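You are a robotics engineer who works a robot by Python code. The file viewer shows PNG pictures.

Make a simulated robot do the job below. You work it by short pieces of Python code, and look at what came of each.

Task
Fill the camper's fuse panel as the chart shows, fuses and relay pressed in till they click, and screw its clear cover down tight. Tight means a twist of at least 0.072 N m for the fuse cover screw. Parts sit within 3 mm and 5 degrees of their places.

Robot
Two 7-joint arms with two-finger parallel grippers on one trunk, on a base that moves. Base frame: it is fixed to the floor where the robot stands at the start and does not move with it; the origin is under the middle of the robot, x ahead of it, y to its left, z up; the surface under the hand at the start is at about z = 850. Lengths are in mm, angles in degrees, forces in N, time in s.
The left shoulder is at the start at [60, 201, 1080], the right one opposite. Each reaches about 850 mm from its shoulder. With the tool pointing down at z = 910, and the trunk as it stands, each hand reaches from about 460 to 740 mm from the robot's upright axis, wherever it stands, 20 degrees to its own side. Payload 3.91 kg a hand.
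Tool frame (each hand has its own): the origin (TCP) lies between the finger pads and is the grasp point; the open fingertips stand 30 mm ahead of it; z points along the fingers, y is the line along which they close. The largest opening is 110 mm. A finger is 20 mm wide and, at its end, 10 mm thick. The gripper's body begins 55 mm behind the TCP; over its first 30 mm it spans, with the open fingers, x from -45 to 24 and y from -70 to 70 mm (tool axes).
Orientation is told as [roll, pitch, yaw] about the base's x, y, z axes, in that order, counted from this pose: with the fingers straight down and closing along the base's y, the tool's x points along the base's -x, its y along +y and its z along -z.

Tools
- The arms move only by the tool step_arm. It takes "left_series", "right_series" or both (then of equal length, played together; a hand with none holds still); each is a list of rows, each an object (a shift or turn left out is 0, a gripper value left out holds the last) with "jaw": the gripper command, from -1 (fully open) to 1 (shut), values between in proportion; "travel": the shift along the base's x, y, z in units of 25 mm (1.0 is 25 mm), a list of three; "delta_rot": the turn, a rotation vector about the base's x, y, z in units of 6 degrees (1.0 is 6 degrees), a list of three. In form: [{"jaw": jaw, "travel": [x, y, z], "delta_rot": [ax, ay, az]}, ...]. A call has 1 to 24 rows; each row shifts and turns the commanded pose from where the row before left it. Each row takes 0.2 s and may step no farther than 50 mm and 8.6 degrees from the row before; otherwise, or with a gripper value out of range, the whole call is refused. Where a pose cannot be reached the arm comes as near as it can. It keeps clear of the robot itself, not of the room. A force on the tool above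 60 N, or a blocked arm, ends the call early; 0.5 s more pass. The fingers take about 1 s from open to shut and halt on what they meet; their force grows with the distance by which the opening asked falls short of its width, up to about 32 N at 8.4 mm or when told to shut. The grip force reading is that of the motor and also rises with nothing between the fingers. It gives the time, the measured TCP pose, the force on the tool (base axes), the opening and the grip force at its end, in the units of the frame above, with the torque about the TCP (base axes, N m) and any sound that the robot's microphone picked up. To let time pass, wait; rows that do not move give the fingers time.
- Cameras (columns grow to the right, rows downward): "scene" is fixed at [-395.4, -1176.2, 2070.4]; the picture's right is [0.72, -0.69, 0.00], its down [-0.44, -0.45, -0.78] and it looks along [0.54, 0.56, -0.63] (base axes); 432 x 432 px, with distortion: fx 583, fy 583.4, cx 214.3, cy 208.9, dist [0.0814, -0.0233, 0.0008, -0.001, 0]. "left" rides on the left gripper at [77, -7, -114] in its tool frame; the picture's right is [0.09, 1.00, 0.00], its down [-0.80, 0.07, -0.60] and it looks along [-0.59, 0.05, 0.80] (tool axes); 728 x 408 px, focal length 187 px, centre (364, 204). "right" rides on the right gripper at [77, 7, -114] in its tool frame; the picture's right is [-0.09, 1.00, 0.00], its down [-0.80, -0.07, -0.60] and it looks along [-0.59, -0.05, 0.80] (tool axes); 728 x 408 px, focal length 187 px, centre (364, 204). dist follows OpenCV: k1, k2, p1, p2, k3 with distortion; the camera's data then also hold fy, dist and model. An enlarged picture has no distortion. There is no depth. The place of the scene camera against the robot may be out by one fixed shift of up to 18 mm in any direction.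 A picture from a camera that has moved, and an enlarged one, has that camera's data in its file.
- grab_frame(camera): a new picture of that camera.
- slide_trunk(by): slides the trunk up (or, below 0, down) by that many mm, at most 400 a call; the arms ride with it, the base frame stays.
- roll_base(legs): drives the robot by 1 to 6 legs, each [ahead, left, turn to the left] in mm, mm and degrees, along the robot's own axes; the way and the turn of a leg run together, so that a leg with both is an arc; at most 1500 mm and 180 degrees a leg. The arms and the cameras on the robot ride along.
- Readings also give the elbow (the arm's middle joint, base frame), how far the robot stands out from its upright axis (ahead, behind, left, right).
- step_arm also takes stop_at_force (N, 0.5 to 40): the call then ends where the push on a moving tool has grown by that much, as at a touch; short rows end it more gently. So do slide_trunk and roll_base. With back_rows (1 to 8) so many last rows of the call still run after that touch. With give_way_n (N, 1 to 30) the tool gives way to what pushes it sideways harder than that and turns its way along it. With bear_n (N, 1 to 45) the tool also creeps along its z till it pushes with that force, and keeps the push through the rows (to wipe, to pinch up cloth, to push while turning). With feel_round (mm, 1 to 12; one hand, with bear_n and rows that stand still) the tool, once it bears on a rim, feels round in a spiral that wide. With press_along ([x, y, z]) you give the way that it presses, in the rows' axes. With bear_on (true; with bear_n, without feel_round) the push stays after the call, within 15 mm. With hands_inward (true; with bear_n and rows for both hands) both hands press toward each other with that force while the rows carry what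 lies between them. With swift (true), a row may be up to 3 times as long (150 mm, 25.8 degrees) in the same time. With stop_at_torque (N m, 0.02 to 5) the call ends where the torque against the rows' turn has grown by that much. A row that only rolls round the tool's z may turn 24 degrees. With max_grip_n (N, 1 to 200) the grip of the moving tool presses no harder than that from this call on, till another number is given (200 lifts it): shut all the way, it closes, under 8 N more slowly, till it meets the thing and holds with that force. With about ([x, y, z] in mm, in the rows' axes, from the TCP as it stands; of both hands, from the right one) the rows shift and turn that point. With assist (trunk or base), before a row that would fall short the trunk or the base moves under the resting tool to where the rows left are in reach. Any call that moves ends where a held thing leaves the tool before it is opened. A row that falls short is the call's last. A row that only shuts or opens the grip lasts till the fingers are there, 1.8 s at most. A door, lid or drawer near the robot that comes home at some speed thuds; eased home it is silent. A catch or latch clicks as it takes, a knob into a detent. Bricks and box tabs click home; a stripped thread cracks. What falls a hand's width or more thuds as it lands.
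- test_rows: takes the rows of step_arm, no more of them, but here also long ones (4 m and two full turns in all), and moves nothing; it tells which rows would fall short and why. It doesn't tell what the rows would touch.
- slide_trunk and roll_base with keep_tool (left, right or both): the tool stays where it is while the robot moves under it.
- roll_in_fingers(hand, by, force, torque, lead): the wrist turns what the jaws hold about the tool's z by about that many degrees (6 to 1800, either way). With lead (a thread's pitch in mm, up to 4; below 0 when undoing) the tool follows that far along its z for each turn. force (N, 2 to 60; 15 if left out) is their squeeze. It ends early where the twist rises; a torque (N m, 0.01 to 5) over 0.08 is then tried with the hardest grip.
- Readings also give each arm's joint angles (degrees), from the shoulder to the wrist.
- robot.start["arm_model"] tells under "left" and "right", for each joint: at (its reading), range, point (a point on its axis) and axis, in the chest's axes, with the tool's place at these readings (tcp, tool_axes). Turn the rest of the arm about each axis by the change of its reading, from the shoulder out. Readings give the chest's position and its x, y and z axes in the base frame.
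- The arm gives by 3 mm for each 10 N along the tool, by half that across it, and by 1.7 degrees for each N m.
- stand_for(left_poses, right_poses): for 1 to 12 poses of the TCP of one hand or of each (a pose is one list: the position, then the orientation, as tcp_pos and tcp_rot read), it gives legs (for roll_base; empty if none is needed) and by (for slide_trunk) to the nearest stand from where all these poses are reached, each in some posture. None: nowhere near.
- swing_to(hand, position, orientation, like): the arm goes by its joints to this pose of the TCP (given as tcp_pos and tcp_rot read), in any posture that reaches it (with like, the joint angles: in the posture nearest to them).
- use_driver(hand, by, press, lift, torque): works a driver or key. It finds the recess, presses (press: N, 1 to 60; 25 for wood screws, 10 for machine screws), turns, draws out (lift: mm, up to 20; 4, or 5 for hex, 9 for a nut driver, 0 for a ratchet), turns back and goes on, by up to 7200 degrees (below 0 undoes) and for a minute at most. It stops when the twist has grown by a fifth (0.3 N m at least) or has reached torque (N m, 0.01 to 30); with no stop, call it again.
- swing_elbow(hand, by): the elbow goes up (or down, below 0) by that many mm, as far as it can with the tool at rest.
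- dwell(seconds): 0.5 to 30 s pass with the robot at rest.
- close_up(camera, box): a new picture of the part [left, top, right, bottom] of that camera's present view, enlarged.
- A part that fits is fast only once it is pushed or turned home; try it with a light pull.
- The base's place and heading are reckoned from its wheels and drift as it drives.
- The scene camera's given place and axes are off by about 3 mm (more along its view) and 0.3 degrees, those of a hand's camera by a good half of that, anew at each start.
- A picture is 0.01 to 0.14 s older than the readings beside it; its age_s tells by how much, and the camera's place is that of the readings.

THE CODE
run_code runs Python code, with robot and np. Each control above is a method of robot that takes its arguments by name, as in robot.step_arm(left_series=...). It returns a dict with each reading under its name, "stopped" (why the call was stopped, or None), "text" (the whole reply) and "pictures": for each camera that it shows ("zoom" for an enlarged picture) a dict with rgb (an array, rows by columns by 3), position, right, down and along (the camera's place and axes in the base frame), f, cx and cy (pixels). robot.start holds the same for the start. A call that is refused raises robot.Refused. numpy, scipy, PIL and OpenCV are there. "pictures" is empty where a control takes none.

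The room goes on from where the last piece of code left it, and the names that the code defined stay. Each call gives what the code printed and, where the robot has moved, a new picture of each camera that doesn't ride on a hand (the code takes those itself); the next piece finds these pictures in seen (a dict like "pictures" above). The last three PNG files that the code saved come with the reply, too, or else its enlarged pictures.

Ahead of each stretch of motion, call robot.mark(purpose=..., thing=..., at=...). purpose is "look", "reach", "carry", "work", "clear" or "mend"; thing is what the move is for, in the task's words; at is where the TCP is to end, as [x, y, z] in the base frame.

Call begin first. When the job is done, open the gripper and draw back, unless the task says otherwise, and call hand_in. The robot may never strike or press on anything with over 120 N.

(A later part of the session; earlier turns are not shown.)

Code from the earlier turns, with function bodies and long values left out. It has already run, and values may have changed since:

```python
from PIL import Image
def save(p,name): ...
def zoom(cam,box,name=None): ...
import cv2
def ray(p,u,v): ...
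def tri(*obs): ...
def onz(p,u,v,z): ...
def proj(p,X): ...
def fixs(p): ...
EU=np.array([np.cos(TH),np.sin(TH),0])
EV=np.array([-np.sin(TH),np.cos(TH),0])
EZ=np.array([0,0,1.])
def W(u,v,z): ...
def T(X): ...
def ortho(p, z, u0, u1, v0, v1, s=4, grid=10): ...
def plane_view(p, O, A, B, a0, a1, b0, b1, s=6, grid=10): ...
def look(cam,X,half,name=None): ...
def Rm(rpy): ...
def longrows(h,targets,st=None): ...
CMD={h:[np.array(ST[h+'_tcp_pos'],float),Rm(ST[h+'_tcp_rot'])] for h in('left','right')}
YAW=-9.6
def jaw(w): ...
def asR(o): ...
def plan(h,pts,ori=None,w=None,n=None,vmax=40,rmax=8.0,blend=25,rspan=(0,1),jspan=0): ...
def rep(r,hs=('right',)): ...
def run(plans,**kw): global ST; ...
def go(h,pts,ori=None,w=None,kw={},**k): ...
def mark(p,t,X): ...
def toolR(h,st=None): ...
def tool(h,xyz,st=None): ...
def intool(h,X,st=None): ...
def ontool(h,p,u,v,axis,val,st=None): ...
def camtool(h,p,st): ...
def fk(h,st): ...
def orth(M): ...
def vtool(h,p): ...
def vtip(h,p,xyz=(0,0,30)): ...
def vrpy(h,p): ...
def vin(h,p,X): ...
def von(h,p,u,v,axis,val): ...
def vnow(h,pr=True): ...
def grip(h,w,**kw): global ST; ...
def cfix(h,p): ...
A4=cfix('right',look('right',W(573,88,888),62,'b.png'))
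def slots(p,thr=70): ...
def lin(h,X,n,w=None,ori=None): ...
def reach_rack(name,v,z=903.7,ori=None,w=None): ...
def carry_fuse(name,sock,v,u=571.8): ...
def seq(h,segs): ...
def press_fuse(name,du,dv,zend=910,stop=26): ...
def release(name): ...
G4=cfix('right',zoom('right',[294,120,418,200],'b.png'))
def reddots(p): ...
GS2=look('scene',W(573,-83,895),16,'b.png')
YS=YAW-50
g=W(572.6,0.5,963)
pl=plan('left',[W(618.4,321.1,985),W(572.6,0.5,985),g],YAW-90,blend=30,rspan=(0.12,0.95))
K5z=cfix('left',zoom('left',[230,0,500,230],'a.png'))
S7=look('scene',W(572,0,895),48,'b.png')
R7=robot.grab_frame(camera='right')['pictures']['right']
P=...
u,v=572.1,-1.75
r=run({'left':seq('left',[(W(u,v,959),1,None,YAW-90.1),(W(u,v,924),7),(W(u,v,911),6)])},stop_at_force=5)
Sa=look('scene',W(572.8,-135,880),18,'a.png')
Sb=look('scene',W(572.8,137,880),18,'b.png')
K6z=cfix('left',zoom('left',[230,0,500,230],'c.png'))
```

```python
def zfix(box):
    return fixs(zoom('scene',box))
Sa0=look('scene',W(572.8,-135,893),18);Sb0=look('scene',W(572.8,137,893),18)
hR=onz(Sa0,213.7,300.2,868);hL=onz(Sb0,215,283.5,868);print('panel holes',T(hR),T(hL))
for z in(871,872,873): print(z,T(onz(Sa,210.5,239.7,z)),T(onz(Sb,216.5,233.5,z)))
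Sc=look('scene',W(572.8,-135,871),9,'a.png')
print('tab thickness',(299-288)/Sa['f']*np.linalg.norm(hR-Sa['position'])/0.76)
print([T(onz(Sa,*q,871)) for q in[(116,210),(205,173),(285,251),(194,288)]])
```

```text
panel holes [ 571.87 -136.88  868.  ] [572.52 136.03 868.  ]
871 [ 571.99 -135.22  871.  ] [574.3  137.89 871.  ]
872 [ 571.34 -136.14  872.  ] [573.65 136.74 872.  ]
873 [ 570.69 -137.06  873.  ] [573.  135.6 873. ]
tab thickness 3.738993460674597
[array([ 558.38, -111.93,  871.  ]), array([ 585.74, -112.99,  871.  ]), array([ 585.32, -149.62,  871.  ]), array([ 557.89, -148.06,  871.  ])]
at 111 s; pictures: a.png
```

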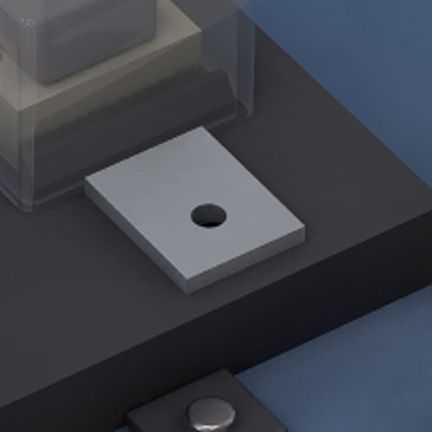

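```python
r=robot.step_arm(left_series=[{'travel':[0,0,-1.0/25],'delta_rot':[0,0,0.33/6]},{'travel':[0,0,-1.2/25]}]);ST=r
CMD['left']=[W(572.1,-1.75,913.5),Rm([0,0,YAW-90.1+0.33])];rep(r,('left',))
Sa=look('scene',W(572.8,-135,880),18,'a.png');Sb=look('scene',W(572.8,137,880),18,'b.png');Sc=look('scene',W(572.8,-135,871),9,'c.png')
```

```text
left t 111.8 uvz [571.16  -0.35 917.2 ] cmd [572.1   -1.75 913.5 ] rot [-0.1, 0.1, -99.4] F [-1.24  1.31  3.7 ] M [-0.16, -0.04, -0.1] w 56.0 g 19.2 stop None
    ["left joints allow a turn about the tool's z of: [120.0, -250.0]"]
at 112 s; pictures: scene, a.png, b.png, c.png
```

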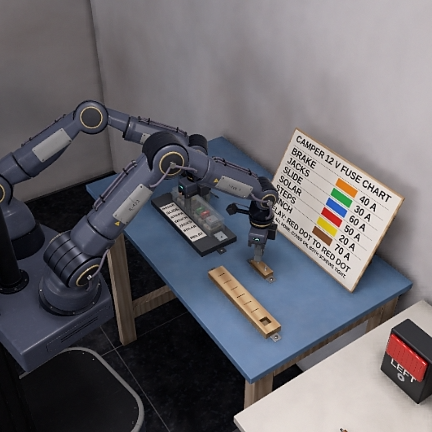

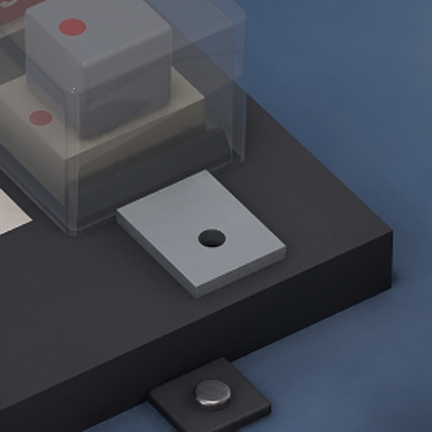

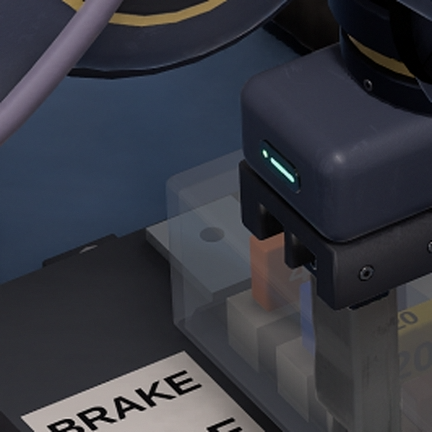

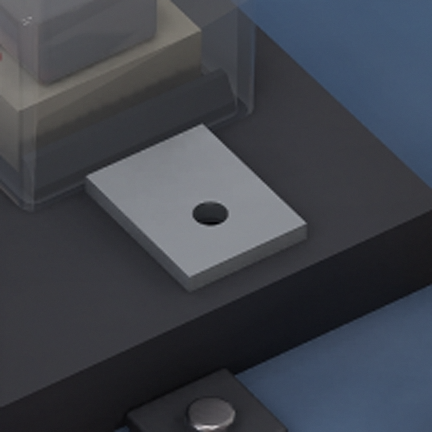

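```python
for z in(870.5,871,872,872.5): print(z,T(onz(Sc,210.3,213.3,z)),T(onz(Sb,211.8,234.6,z)))
print('rib R',[T(onz(G4,*q,868)) for q in[(260,93),(287,91),(150,221)]])
print('rib L',[T(onz(A4,*q,868)) for q in[(456,9),(488,6),(646,132)]])
K7=cfix('left',zoom('left',[310,0,450,80],'a.png'))
K7z=cfix('left',zoom('left',[230,0,500,230],'b.png'))
Sd=look('scene',W(548,-90,872),12)
Image.fromarray(cv2.resize(np.clip((Sd['rgb'].astype(float)-30)*2.5,0,255).astype(np.uint8),None,fx=2,fy=2,interpolation=cv2.INTER_CUBIC)).save('c.png')
for z in (903,904,905,906):
    P=np.array([T(onz(K6z,*q,z)) for q in[(389,78.5),(379,182),(370.3,260),(364,319.5),(360,368)]]);print(z,P[:,0],P[:,1],np.diff(P[:,1]).mean())
```

```text
870.5 [ 572.99 -134.31  870.5 ] [573.26 138.77 870.5 ]
871 [ 572.66 -134.77  871.  ] [572.94 138.2  871.  ]
872 [ 572.01 -135.68  872.  ] [572.29 137.05 872.  ]
872.5 [ 571.69 -136.14  872.5 ] [571.96 136.48 872.5 ]
rib R [array([ 548.7 , -109.18,  868.  ]), array([ 548.79, -104.04,  868.  ]), array([ 572.33, -136.32,  868.  ])]
rib L [array([548.51, 102.  , 868.  ]), array([548.51, 107.21, 868.  ]), array([572.36, 133.96, 868.  ])]
903 [571.18 571.35 571.07 570.93 571.35] [ 87.65  60.52  33.32   6.77 -20.08] -26.934131275552406
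904 [571.13 571.3  571.01 570.88 571.29] [ 87.58  60.66  33.66   7.33 -19.32] -26.724087797691347
905 [571.08 571.24 570.96 570.83 571.24] [ 87.51  60.8   34.01   7.89 -18.55] -26.514044319830283
906 [571.02 571.18 570.91 570.78 571.18] [ 87.43  60.94  34.36   8.44 -17.78] -26.304000841969234
at 112 s; pictures: a.png, b.png, c.png
```

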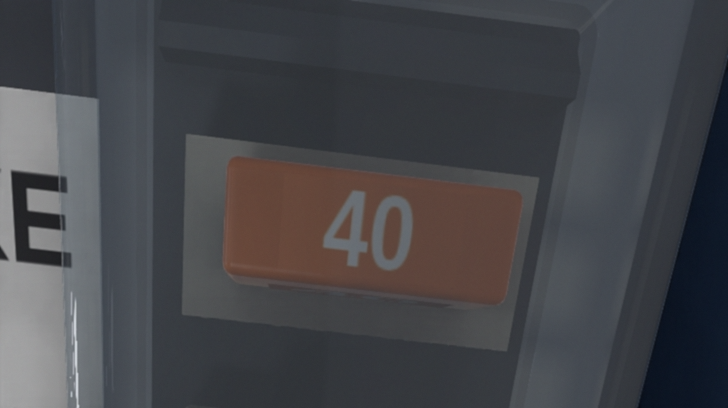

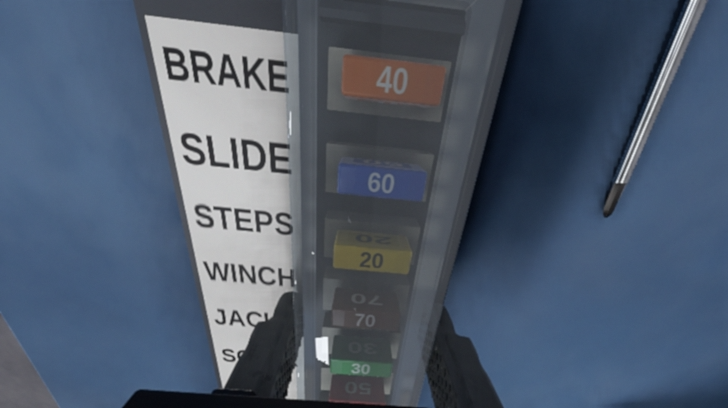

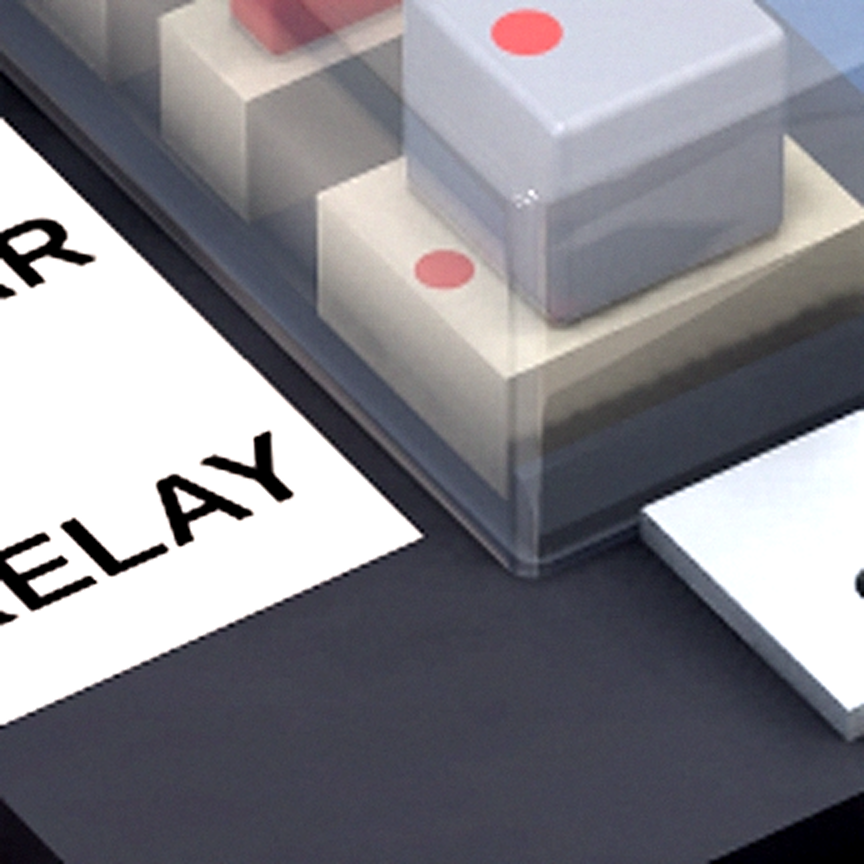

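```python
def avgzoom(cam,box,n=4):
    ps=[zoom(cam,box) for _ in range(n)];p=dict(ps[0]);p['rgb']=np.mean([q['rgb'].astype(float) for q in ps],0).astype(np.uint8);return p
def enh(im,lo,hi): return np.clip((im.astype(float)-lo)*255/(hi-lo),0,255).astype(np.uint8)
CMD['left'][0]=W(572.1,-1.75,915.4)
K8=cfix('left',avgzoom('left',[322,0,446,70]))
Image.fromarray(enh(cv2.resize(K8['rgb'],None,fx=1.6,fy=1.6,interpolation=cv2.INTER_CUBIC),45,110)).save('a.png')
Image.fromarray(enh(ortho(K8,868,535,610,70,115,s=12,grid=5),45,110)).save('b.png')
print([T(onz(K7,*q,884)) for q in[(186,134),(539,178),(182,315),(507,351)]])
print('cover corner',T(onz(Sd,527/2,580/2,868)),'tab root',T(onz(Sd,641/2,510/2,871)),T(onz(Sd,641/2,535/2,868)),'tab tip',T(onz(Sd,848/2,712/2,871)),T(onz(Sd,848/2,738/2,868)),'label',T(onz(Sd,424/2,538/2,868)),'socket',T(onz(Sd,318/2,314/2,868)),T(onz(Sd,317/2,196/2,884)),T(onz(Sd,508/2,377/2,884)))
print('rib corner',T(onz(GS2,190,401,868)),T(onz(GS2,367,328,868)))
```

```text
[array([552.45,  93.5 , 884.  ]), array([592.01,  93.46, 884.  ]), array([552.46,  77.58, 884.  ]), array([592.03,  77.65, 884.  ])]
cover corner [ 545.12 -111.36  868.  ] tab root [ 558.42 -111.9   871.  ] [ 558.22 -112.19  868.  ] tab tip [ 558.34 -148.01  871.  ] [ 558.08 -148.41  868.  ] label [ 540.17 -100.4   868.  ] socket [550.25 -66.11 868.  ] [550.08 -66.53 884.  ] [ 550.46 -100.22  884.  ]
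rib corner [ 547.84 -107.46  868.  ] [ 596.24 -109.5   868.  ]
at 112 s; pictures: a.png, b.png
```

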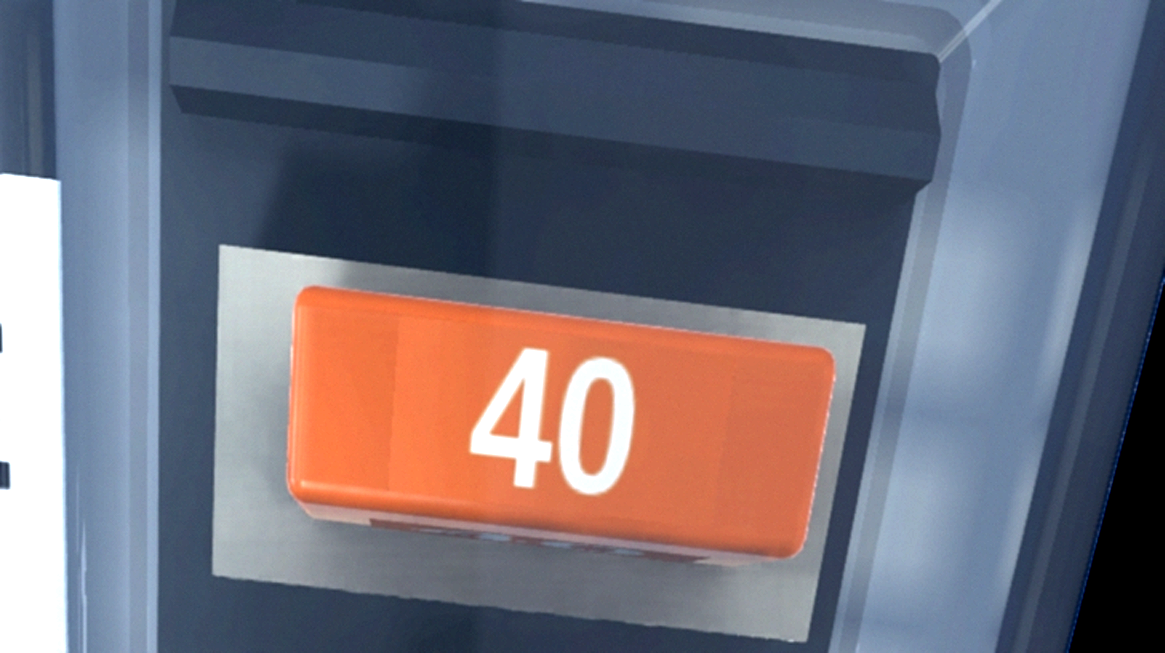

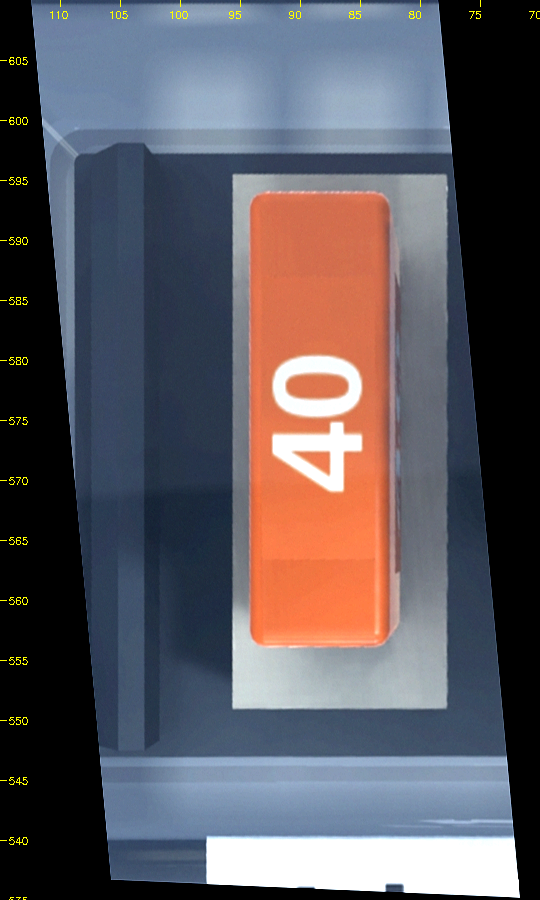

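```python
d=-1.5*EV+0.1*EU
r=robot.step_arm(left_series=[{'travel':list(d/25)}]);ST=r;CMD['left'][0]=CMD['left'][0]+d;rep(r,('left',))
K9=cfix('left',avgzoom('left',[322,0,446,70]))
Image.fromarray(enh(ortho(K9,868,535,610,70,115,s=12,grid=5),45,110)).save('a.png')
Sb=look('scene',W(572.8,137,880),18,'b.png');Sc=look('scene',W(572.8,-135,871),9,'c.png')
```

```text
left t 112.1 uvz [571.16  -0.35 917.2 ] cmd [572.2   -3.25 915.4 ] rot [-0.1, 0.1, -99.4] F [-0.71  1.2   3.8 ] M [0.13, 0.0, -0.02] w 56.0 g 18.9 stop None
    ["left joints allow a turn about the tool's z of: [120.0, -250.0]"]
at 112 s; pictures: scene, a.png, b.png, c.png
```

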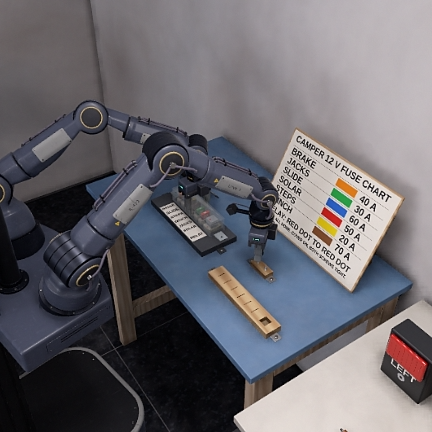

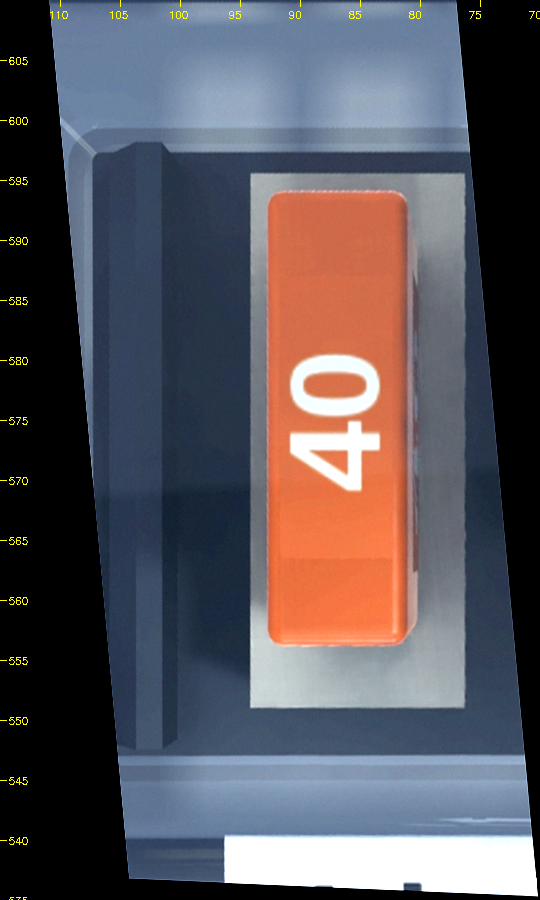

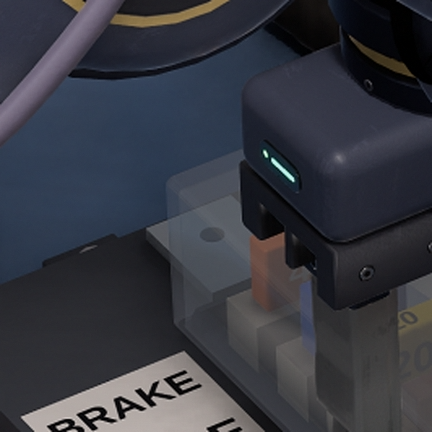

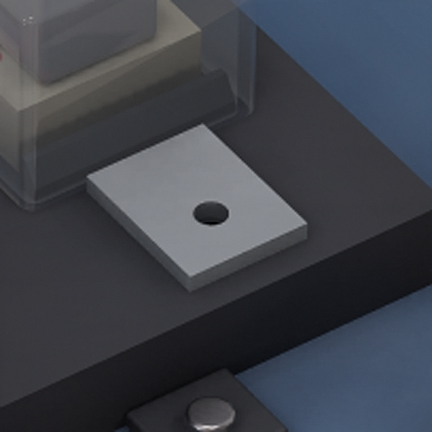

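```python
K9=cfix('left',avgzoom('left',[322,0,446,70]))
Image.fromarray(enh(ortho(K9,868,535,610,70,115,s=12,grid=5),45,110)).save('a.png')
Sb=look('scene',W(572.8,137,880),18,'b.png');Sc=look('scene',W(572.8,-135,871),9,'c.png')
vnow('left')
```

```text
vtip [572.06  -0.68 885.19] vrpy [  0.09   0.16 -99.48] vtcp-cmd [-0.18  2.49 -0.21]
at 112 s; pictures: a.png, b.png, c.png
```

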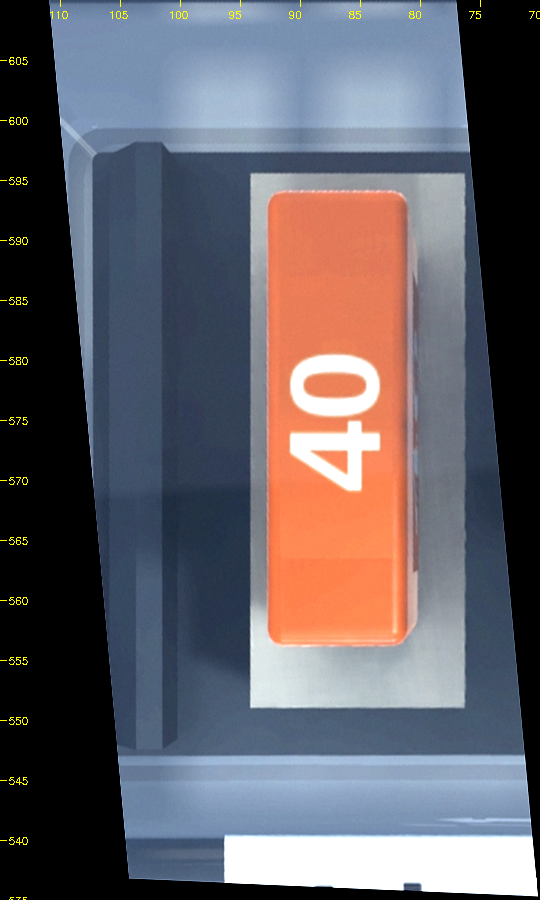

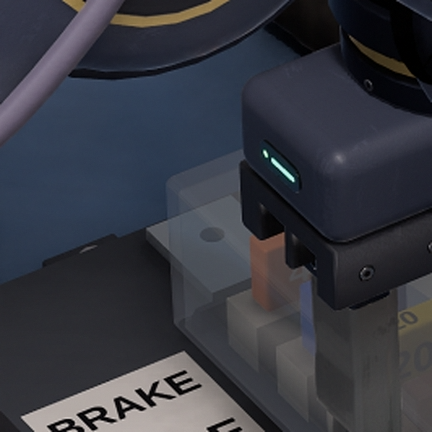

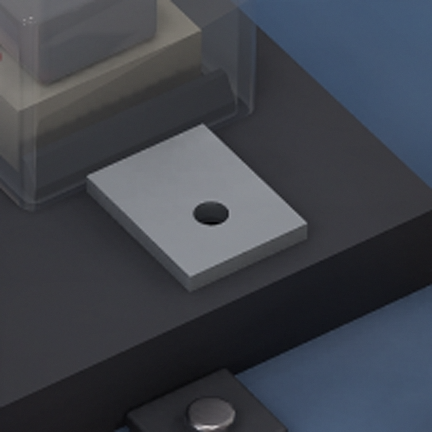

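```python
d=0.2*EV+2.0*EZ
r=robot.step_arm(left_series=[{'travel':list(d/25)},{}]);ST=r;CMD['left'][0]=CMD['left'][0]+0.2*EV;rep(r,('left',))
K9=cfix('left',avgzoom('left',[322,0,446,70]))
Image.fromarray(enh(ortho(K9,868,535,610,70,115,s=12,grid=5),45,110)).save('a.png')
Sb=look('scene',W(572.8,137,880),18,'b.png');Sc=look('scene',W(572.8,-135,871),9,'c.png')
```

```text
left t 112.6 uvz [571.67  -1.59 917.2 ] cmd [572.2   -3.05 915.4 ] rot [0.0, 0.1, -99.3] F [-0.31  0.66  2.2 ] M [-0.3, -0.04, 0.05] w 56.0 g 19.0 stop None
    ["left joints allow a turn about the tool's z of: [120.0, -250.0]"]
at 113 s; pictures: scene, a.png, b.png, c.png
```

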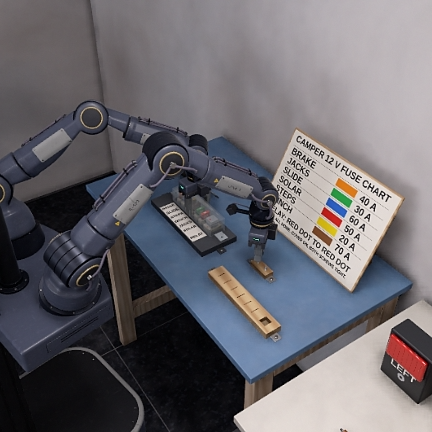

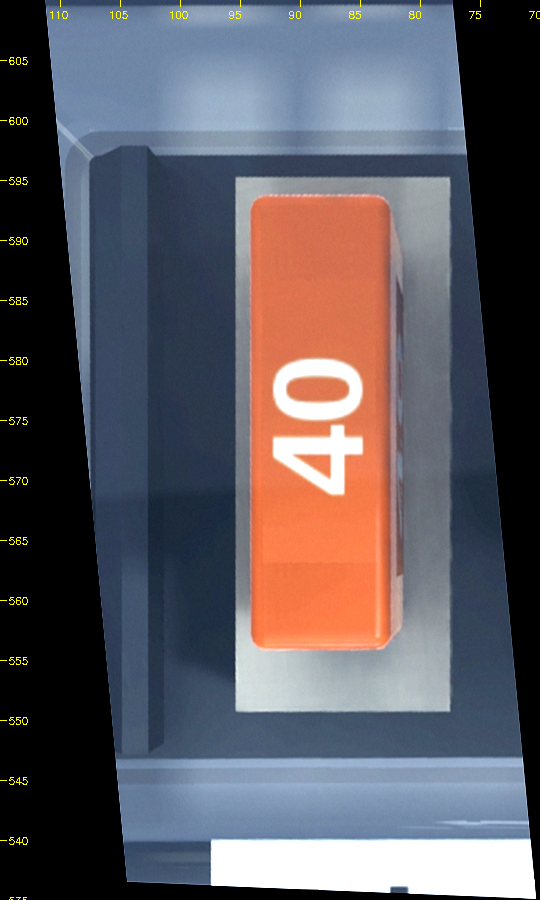

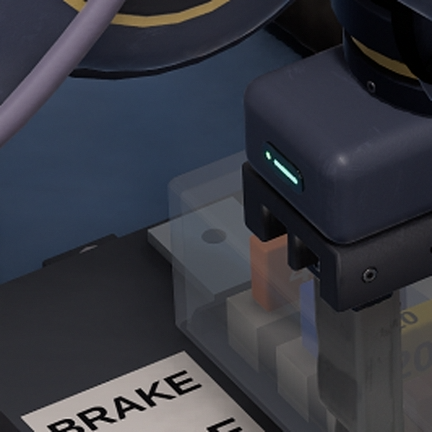

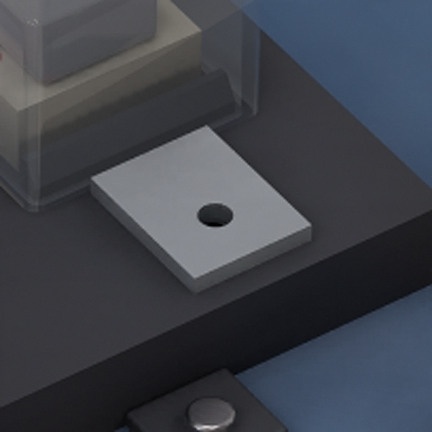

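```python
print(T(onz(Sc,215,215,871)))
H1=cfix('right',zoom('right',[314,115,398,190]))
sc=onz(H1,411.5,283.5,874.5);print('screw',T(sc),'block',[T(onz(H1,*q,862)) for q in[(397,129),(537,229)]],'shank',T(onz(H1,411,245,862)))
CMD['left'][0]=W(572.2,-3.05,917)
mark('clear','clear cover',W(600,350,1040))
r=grip('left',76)
off=vtip('right',H1,(0,0.3,27))-CMD['right'][0]
g=sc-off;g[2]=898.5;print(T(g))
pl=plan('left',[W(572.2,-3.05,1000),W(600,350,1040)],YAW,blend=30,rspan=(0.14,1))
n=len(pl[0]);pr=plan('right',[g],n=5);pr=([{} for _ in range(n-5)]+pr[0],pr[1],pr[2])
r=run({'left':pl,'right':pr})
H2=cfix('right',zoom('right',[326,140,392,190],'a.png'))
HL=look('left',W(572.5,136,871),40,'b.png')
HS=look('scene',W(600,-282,872),12,'c.png')
```

```text
[ 573.14 -135.71  871.  ]
screw [ 600.11 -280.61  874.5 ] block [array([ 585.45, -263.91,  862.  ]), array([ 615.77, -264.08,  862.  ])] shank [ 599.2  -279.36  862.  ]
left t 113.5 uvz [570.32  -2.62 916.4 ] cmd [572.2   -3.05 917.  ] rot [-0.1, 0.1, -99.3] F [ 0.44 -0.23  1.5 ] M [0.0, 0.02, 0.01] w 75.8 g 0.0 stop None
    ["left joints allow a turn about the tool's z of: [120.0, -250.0]"]
[ 599.8  -280.83  898.5 ]
left t 117.7 uvz [ 599.3   349.54 1039.6 ] cmd [ 600.  350. 1040.] rot [0.2, -0.1, -9.7] F [-1.1  -0.69  0.3 ] M [-0.02, -0.03, 0.01] w 75.8 g 0.1 stop None
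right t 117.7 uvz [ 598.96 -282.87  899.5 ] cmd [ 599.8  -280.83  898.5 ] rot [0.1, -0.2, -59.5] F [-0.08  0.49 -0.3 ] M [0.02, -0.01, 0.02] w 17.6 g 0.1 stop None
    ["left joints allow a turn about the tool's z of: [170.0, -190.0]", "right joints allow a turn about the tool's z of: [160.0, -240.0]"]
at 118 s; pictures: scene, a.png, b.png, c.png
```

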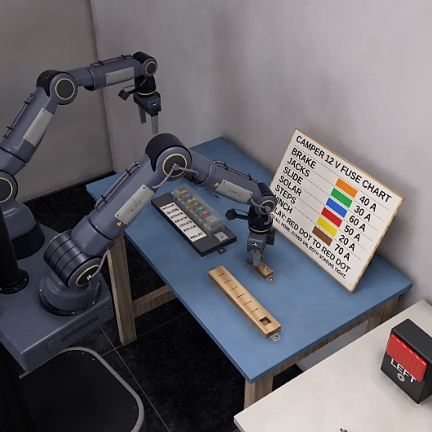

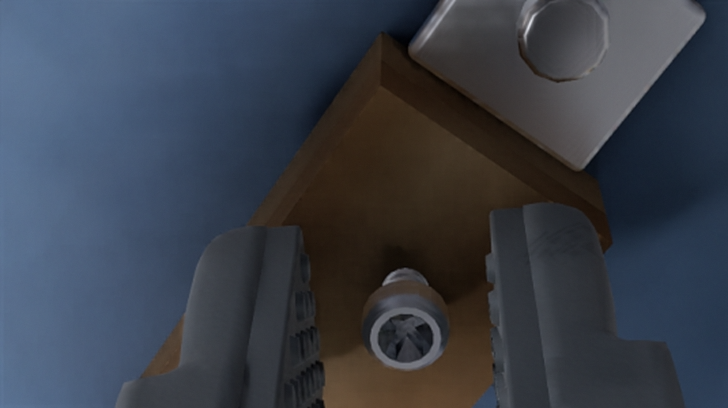

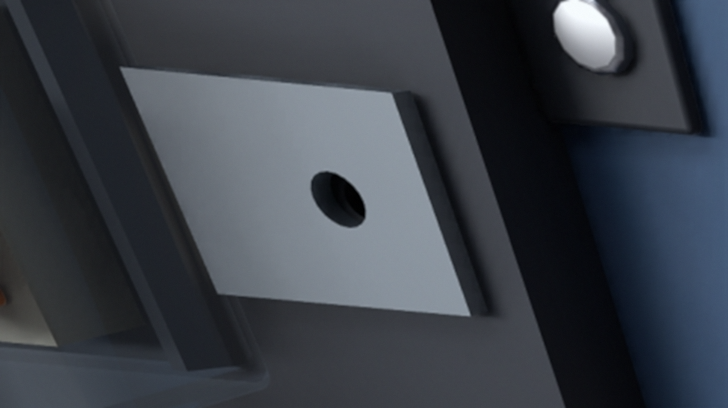

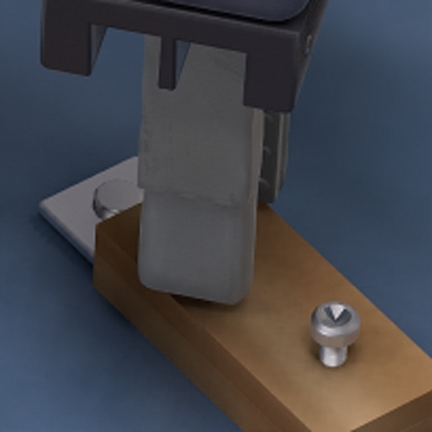

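```python
for z in(23,24,25): print(z,'head',von('right',H2,405.5,338.5,2,z),'dia',np.linalg.norm(von('right',H2,361.5,330,2,z+1.5)-von('right',H2,450,323,2,z+1.5)))
print('shank',von('right',H2,404,267,2,36.5),'pads',von('right',H2,300,226,2,30),von('right',H2,490,209,2,30))
print('block',[T(onz(H2,*q,862)) for q in[(380,84),(611,243)]])
X,e=tri((H1,412,285.5),(H2,405.5,338.5));print(T(X),e)
p=avgzoom('left',[int(x) for x in np.r_[proj(robot.grab_frame(camera='left')['pictures']['left'],W(572.5,136,871))-[22,13],proj(robot.grab_frame(camera='left')['pictures']['left'],W(572.5,136,871))+[22,13]]])
Image.fromarray(enh(p['rgb'],0,80)).save('a.png')
Sc=look('scene',W(572.8,-135,871),9)
im=cv2.resize(enh(Sc['rgb'],10,110),None,fx=2,fy=2,interpolation=cv2.INTER_CUBIC)
ring=np.array([hR+2.5*(np.cos(a)*EU+np.sin(a)*EV) for a in np.linspace(0,6.28,20)])
for q in proj(Sc,ring): cv2.circle(im,(int(q[0]*2),int(q[1]*2)),1,(255,0,0),-1)
Image.fromarray(im).save('b.png')
look('left',W(572.5,20,891),110,'c.png')
```

```text
23 head [-0.38  0.52 23.  ] dia 9.157206601449456
24 head [-0.95  0.47 24.  ] dia 9.223228278460624
25 head [-1.52  0.42 25.  ] dia 9.289249955471798
shank [ 0.86  0.47 36.5 ] pads [ 9.74 -9.44 30.  ] [ 9.9  10.08 30.  ]
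block [array([ 585.93, -264.51,  862.  ]), array([ 616.35, -264.7 ,  862.  ])]
[ 598.76 -278.48  880.57] [0.08 0.08]
at 118 s; pictures: a.png, b.png, c.png
```

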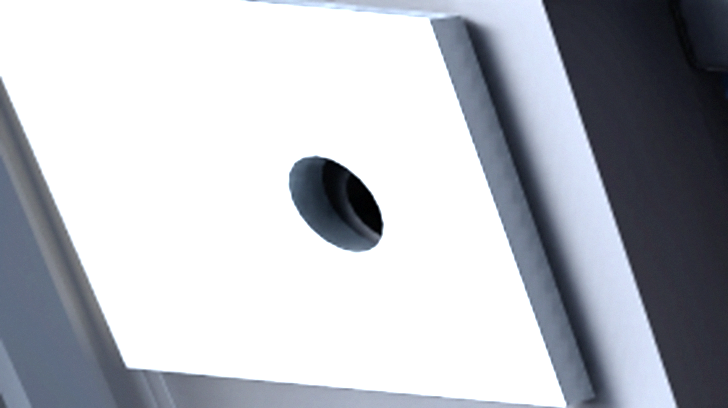

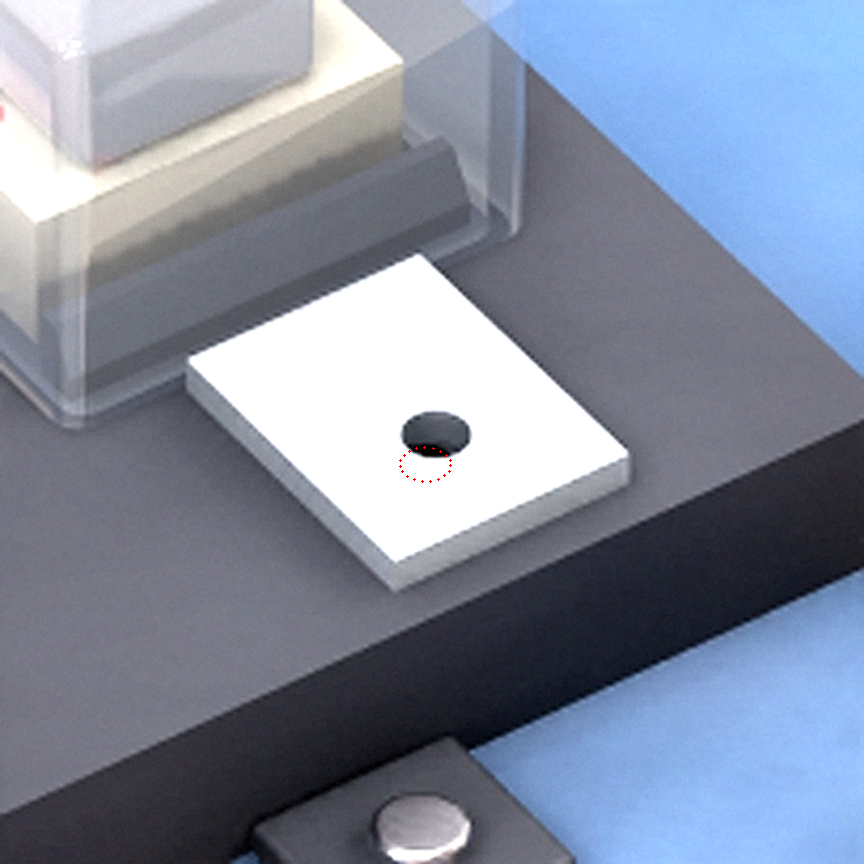

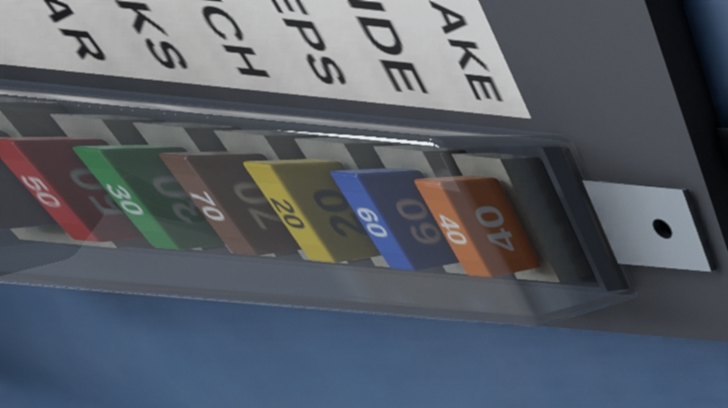

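```python
mark('reach','first cover screw',CMD['right'][0])
tx=vtool('right',H2)[1][:,0]
g=CMD['right'][0]-1.2*tx*[1,1,0]
r=run({'right':seq('right',[(g,1),(g,1,0)])})
assert 6<r['right_grip_width']<10
mark('carry','first cover screw to the right tab',W(572.2,-136.2,925))
r=run({'right':lin('right',g+[0,0,13],3)},stop_at_force=8)
if not r['stopped']:
    c=T(CMD['right'][0])
    r=go('right',[W(c[0],c[1],940),W(572.2,-136.2,940),W(572.2,-136.2,925)],blend=18,vmax=30)
H3=cfix('right',zoom('right',[326,125,392,185],'a.png'))
HS=look('scene',W(572.5,-136,880),12,'b.png')
HL=look('left',W(572.5,-136,885),40,'c.png')
```

```text
right t 118.9 uvz [ 599.67 -284.07  900.6 ] cmd [ 600.57 -281.75  898.5 ] rot [0.1, -0.1, -59.5] F [-0.62 -0.51  0.4 ] M [-0.03, -0.03, 0.0] w 7.7 g 31.9 stop None
    ["right joints allow a turn about the tool's z of: [160.0, -240.0]"]
right t 119.9 uvz [ 600.07 -284.    913.7 ] cmd [ 600.57 -281.75  911.5 ] rot [0.1, -0.1, -59.5] F [ 0.95 -0.24 -0.5 ] M [0.01, -0.02, -0.03] w 7.7 g 32.4 stop None
    ["right joints allow a turn about the tool's z of: [160.0, -240.0]"]
right t 122.0 uvz [ 571.47 -137.73  927.4 ] cmd [ 572.2 -136.2  925. ] rot [0.1, -0.1, -59.5] F [-0.07  0.39 -1.1 ] M [0.03, -0.02, 0.0] w 7.7 g 32.0 stop None
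    ["right joints allow a turn about the tool's z of: [150.0, -260.0]"]
at 122 s; pictures: scene, a.png, b.png, c.png
```

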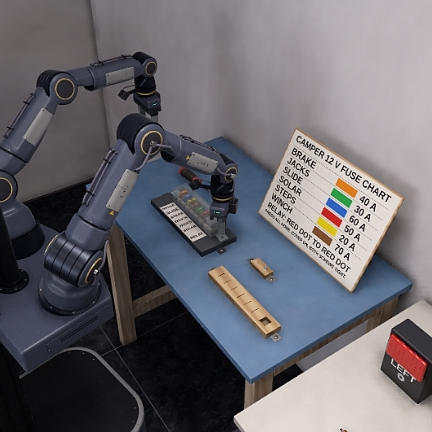

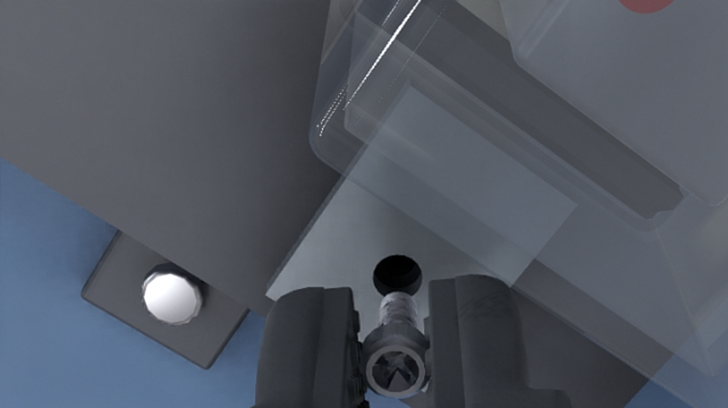

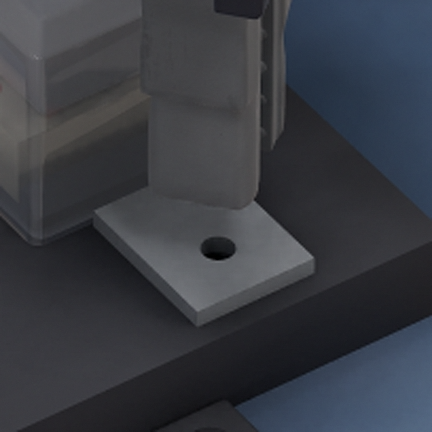

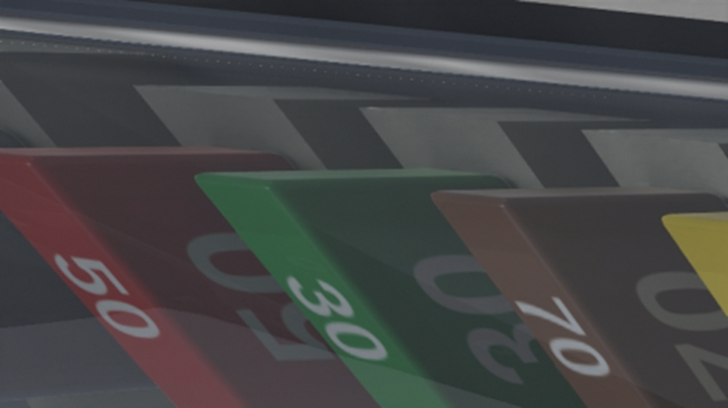

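```python
H3b=cfix('right',avgzoom('right',[340,150,384,190]))
im=cv2.resize(enh(H3b['rgb'],0,110),None,fx=1.6,fy=1.6,interpolation=cv2.INTER_CUBIC);Image.fromarray(im).save('a.png')
hd=von('right',H3,396,371,2,24);print('head',hd,'tip edge',von('right',H3,398,292,0,hd[0]+2.3))
for z in(871,872): print(z,'tab hole',T(onz(H3,397.5,277,z)),vin('right',H3,onz(H3,397.5,277,z)),'tab corners',[T(onz(H3,*q,z))[:2] for q in[(411,85),(577,208),(266,294)]])
print('axis at tab',T(vtip('right',H3,(hd[0],hd[1],42))))
```

```text
head [ 0.91  0.32 24.  ] tip edge [ 3.21  0.77 41.22]
871 tab hole [ 572.98 -136.44  871.  ] [-0.57  0.36 54.  ] tab corners [array([ 558.9 , -113.33]), array([ 587.33, -113.81]), array([ 559.01, -149.47])]
872 tab hole [ 572.71 -136.06  872.  ] [-0.1   0.41 53.  ] tab corners [array([ 558.72, -113.09]), array([ 586.97, -113.56]), array([ 558.82, -149.01])]
axis at tab [ 571.97 -135.33  883.  ]
at 122 s; pictures: a.png
```

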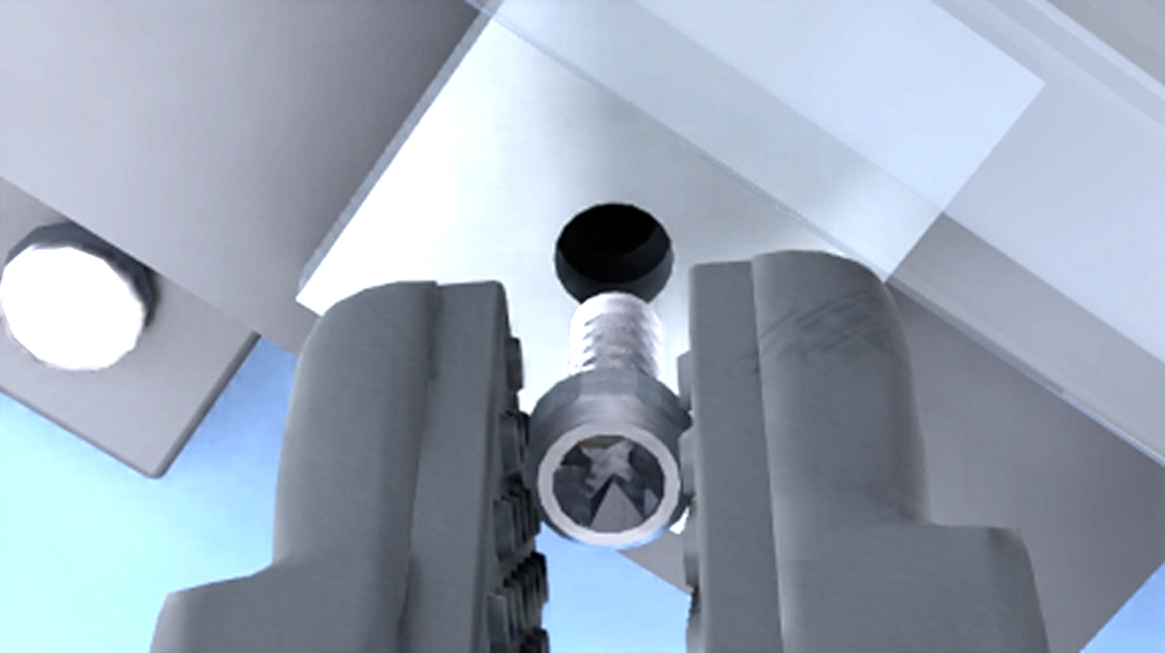

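```python
Rt=vtool('right',H3)[1]
g=CMD['right'][0]+(Rt@[-0.35,-0.55,0])*[1,1,0];c=T(g);print(c)
mark('carry','first cover screw into the right hole',W(c[0],c[1],909))
r=run({'right':seq('right',[(W(c[0],c[1],918),2),(W(c[0],c[1],904),8)])},stop_at_force=3)
HXY=c[:2].copy()
H4=cfix('right',avgzoom('right',[330,145,394,190]));Image.fromarray(enh(H4['rgb'],0,130)).save('a.png')
HS=look('scene',W(572.5,-136,880),12,'b.png')
```

```text
[ 572.01 -136.82  925.  ]
right t 124.8 uvz [ 573.   -138.38  905.6 ] cmd [ 573.   -138.38  905.6 ] rot [0.3, -0.2, -59.5] F [ 2.91  1.4  -1.1 ] M [0.04, -0.07, -0.02] w 7.7 g 32.1 stop stopped in row 10 (right hand): the force on the tool changed by as much as was asked; the commanded pose now lies on the row's line, as far along as the tool got
    ["right joints allow a turn about the tool's z of: [150.0, -260.0]", "stopped in row 10 (right hand): the force on the tool changed by as much as was asked; the commanded pose now lies on the row's line, as far along as the tool got"]
at 125 s; pictures: scene, a.png, b.png
```

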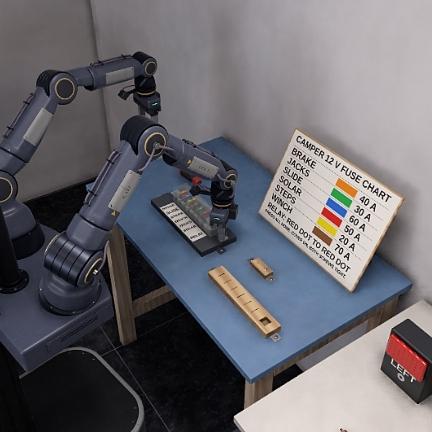

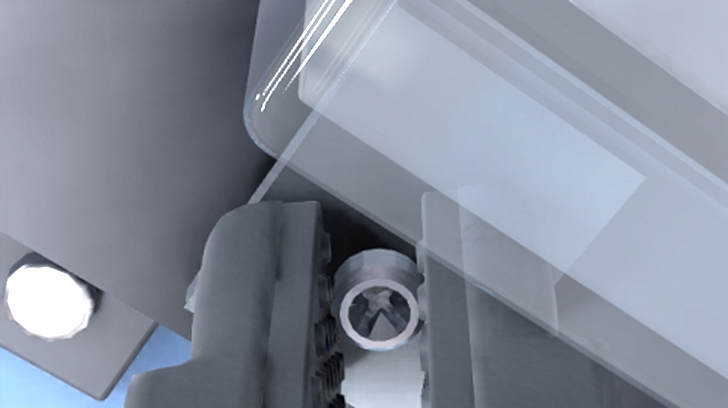

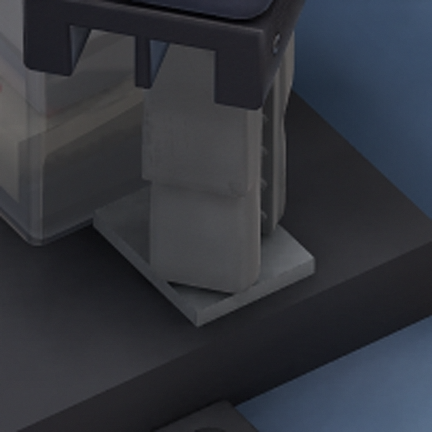

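```python
def nudge(h,d,n=1):
    global ST
    r=robot.step_arm(**{h+'_series':[{'travel':[float(x) for x in np.array(d)/25/n]}]*n});ST=r;CMD[h][0]=CMD[h][0]+d;rep(r,(h,));return r
CMD['right'][0]=W(HXY[0],HXY[1],904.8);CMD['right'][1]=Rm([0,0,YS])
print('head',von('right',H4,380,314,2,24.5))
mark('work','screw the first cover screw down',W(HXY[0],HXY[1],903))
r=nudge('right',(Rt@[0,0.5,0])*[1,1,0]+[0,0,-0.6])
def roll(by,**k):
    global ST
    r=robot.roll_in_fingers(hand='right',by=by,**k);ST=r;rep(r);return r
r=roll(80,force=15,torque=0.06,lead=0.8)
print([k for k in r])
H5=avgzoom('right',[330,145,394,190]);Image.fromarray(enh(H5['rgb'],0,130)).save('a.png')
HS=look('scene',W(572.5,-136,880),12,'b.png')
```

```text
head [ 0.56  0.34 24.5 ]
right t 125.1 uvz [ 573.   -138.38  905.6 ] cmd [ 572.39 -136.5   904.2 ] rot [0.3, -0.2, -59.5] F [ 3.09  2.14 -1.4 ] M [-0.03, -0.08, 0.02] w 7.7 g 32.6 stop None
    ["right joints allow a turn about the tool's z of: [150.0, -260.0]"]
right t 130.3 uvz [ 570.03 -138.17  904.9 ] cmd [ 572.39 -136.5   904.2 ] rot [0.2, 0.1, -139.6] F [ 0.63 -0.71  0.  ] M [0.0, 0.01, 0.0] w 18.3 g 0.1 stop None
    ['fingers rolled: 80.0', 'strokes: 2']
['stopped', 'text', 't', 'left_tcp_pos', 'left_tcp_rot', 'left_wrist_force', 'left_mean force', 'left_moment', 'left_grip_width', 'left_grasp_force', 'left_joint angles', 'left_elbow', 'right_tcp_pos', 'right_tcp_rot', 'right_wrist_force', 'right_mean force', 'right_moment', 'right_grip_width', 'right_grasp_force', 'right_joint angles', 'right_elbow', 'trunk travel left (down, up)', 'robot x, y, heading', 'stands out', 'chest position', 'chest axes', 'fingers rolled', 'strokes', 'pictures']
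at 130 s; pictures: scene, a.png, b.png
```

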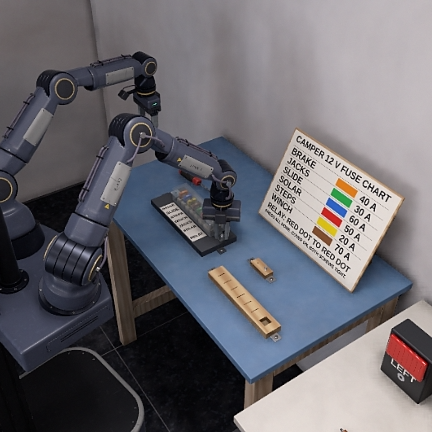

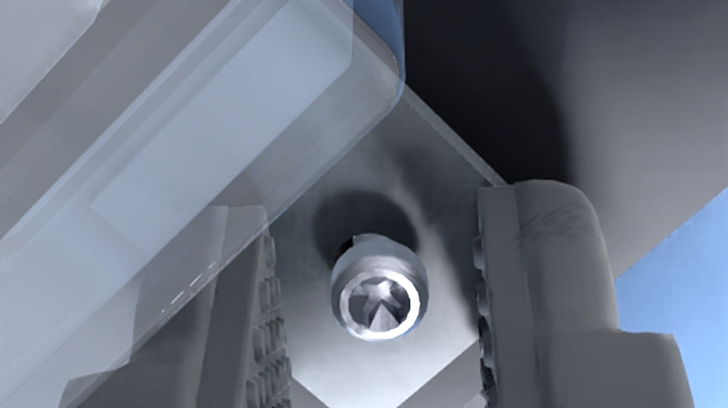

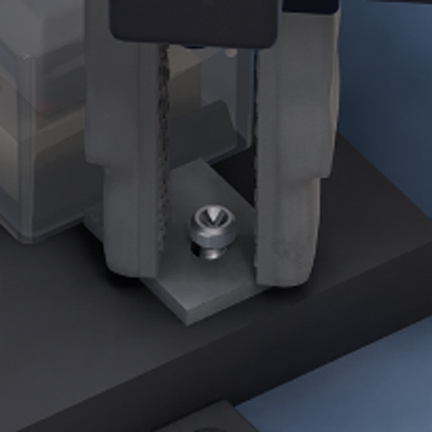

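```python
CMD['right'][1]=Rm([0,0,YS-80]);CMD['right'][0][2]-=0.18
def big(p,s=2,lo=10,hi=150): return cv2.resize(enh(p['rgb'],lo,hi),None,fx=s,fy=s,interpolation=cv2.INTER_CUBIC)
print(HS['f'],proj(HS,[hR+[0,0,k] for k in (4,9,13)]))
im=big(HS)
Rt2=toolR('right')
for zt,col in((872,(255,0,0)),(875,(0,255,0))):
    for sx in(-9.8,9.8):
        for sy in(-9.9,9.9):
            q=proj(HS,np.r_[hR[:2],zt]+Rt2@[sx,sy,0])*2;cv2.circle(im,(int(q[0]),int(q[1])),2,col,-1)
for k in range(0,16):
    q=proj(HS,hR+[0,0,k])*2;cv2.line(im,(int(q[0])-(6 if k%4==0 else 2),int(q[1])),(int(q[0])+2,int(q[1])),(255,255,0),1)
Image.fromarray(im).save('a.png')
H5=cfix('right',H5)
for z in(24,25,26):print(von('right',H5,380,304,2,z))
print(r['text'])
```

```text
9130.0 [[213.   248.32]
 [213.2  229.35]
 [213.37 214.12]]
[ 1.87  0.47 24.  ]
[ 1.32  0.42 25.  ]
[ 0.78  0.37 26.  ]
t: 130.3
left_tcp_pos: [648.2, 244.9, 1038.9]
left_tcp_rot: [0.1, -0.1, -9.7]
left_wrist_force: [0.6, -0.5, -0.5]
left_mean force: [-0.06, -0.05, 0.15]
left_moment: [-0.02, 0.0, -0.02]
left_grip_width: 75.8
left_grasp_force: 0.2
left_joint angles: [-3.8, 54.3, -6.8, 40.5, -14.6, 85.0, -8.6]
left_elbow: [332.1, 249.1, 1271.9]
right_tcp_pos: [539.0, -231.3, 904.9]
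right_tcp_rot: [0.2, 0.1, -139.6]
right_wrist_force: [0.5, -0.8, 0.0]
right_mean force: [0.69, 0.2, -0.43]
right_moment: [0.0, 0.01, 0.0]
right_grip_width: 18.3
right_grasp_force: 0.1
right_joint angles: [-28.2, 55.7, -50.5, 85.7, 25.3, 51.5, 118.3]
right_elbow: [307.9, -144.1, 1304.4]
trunk travel left (down, up): [-524.0, 66.0]
robot x, y, heading: [0.2, 2.0, -0.0]
stands out: [696.0, 287.0, 312.0, 295.0]
chest position: [1.9, 0.3, 1080.4]
chest axes: [[1.0, 0.0, -0.0028], [0.0, 1.0, -0.0002], [0.0028, 0.0002, 1.0]]
fingers rolled: 80.0
strokes: 2
at 130 s; pictures: a.png
```

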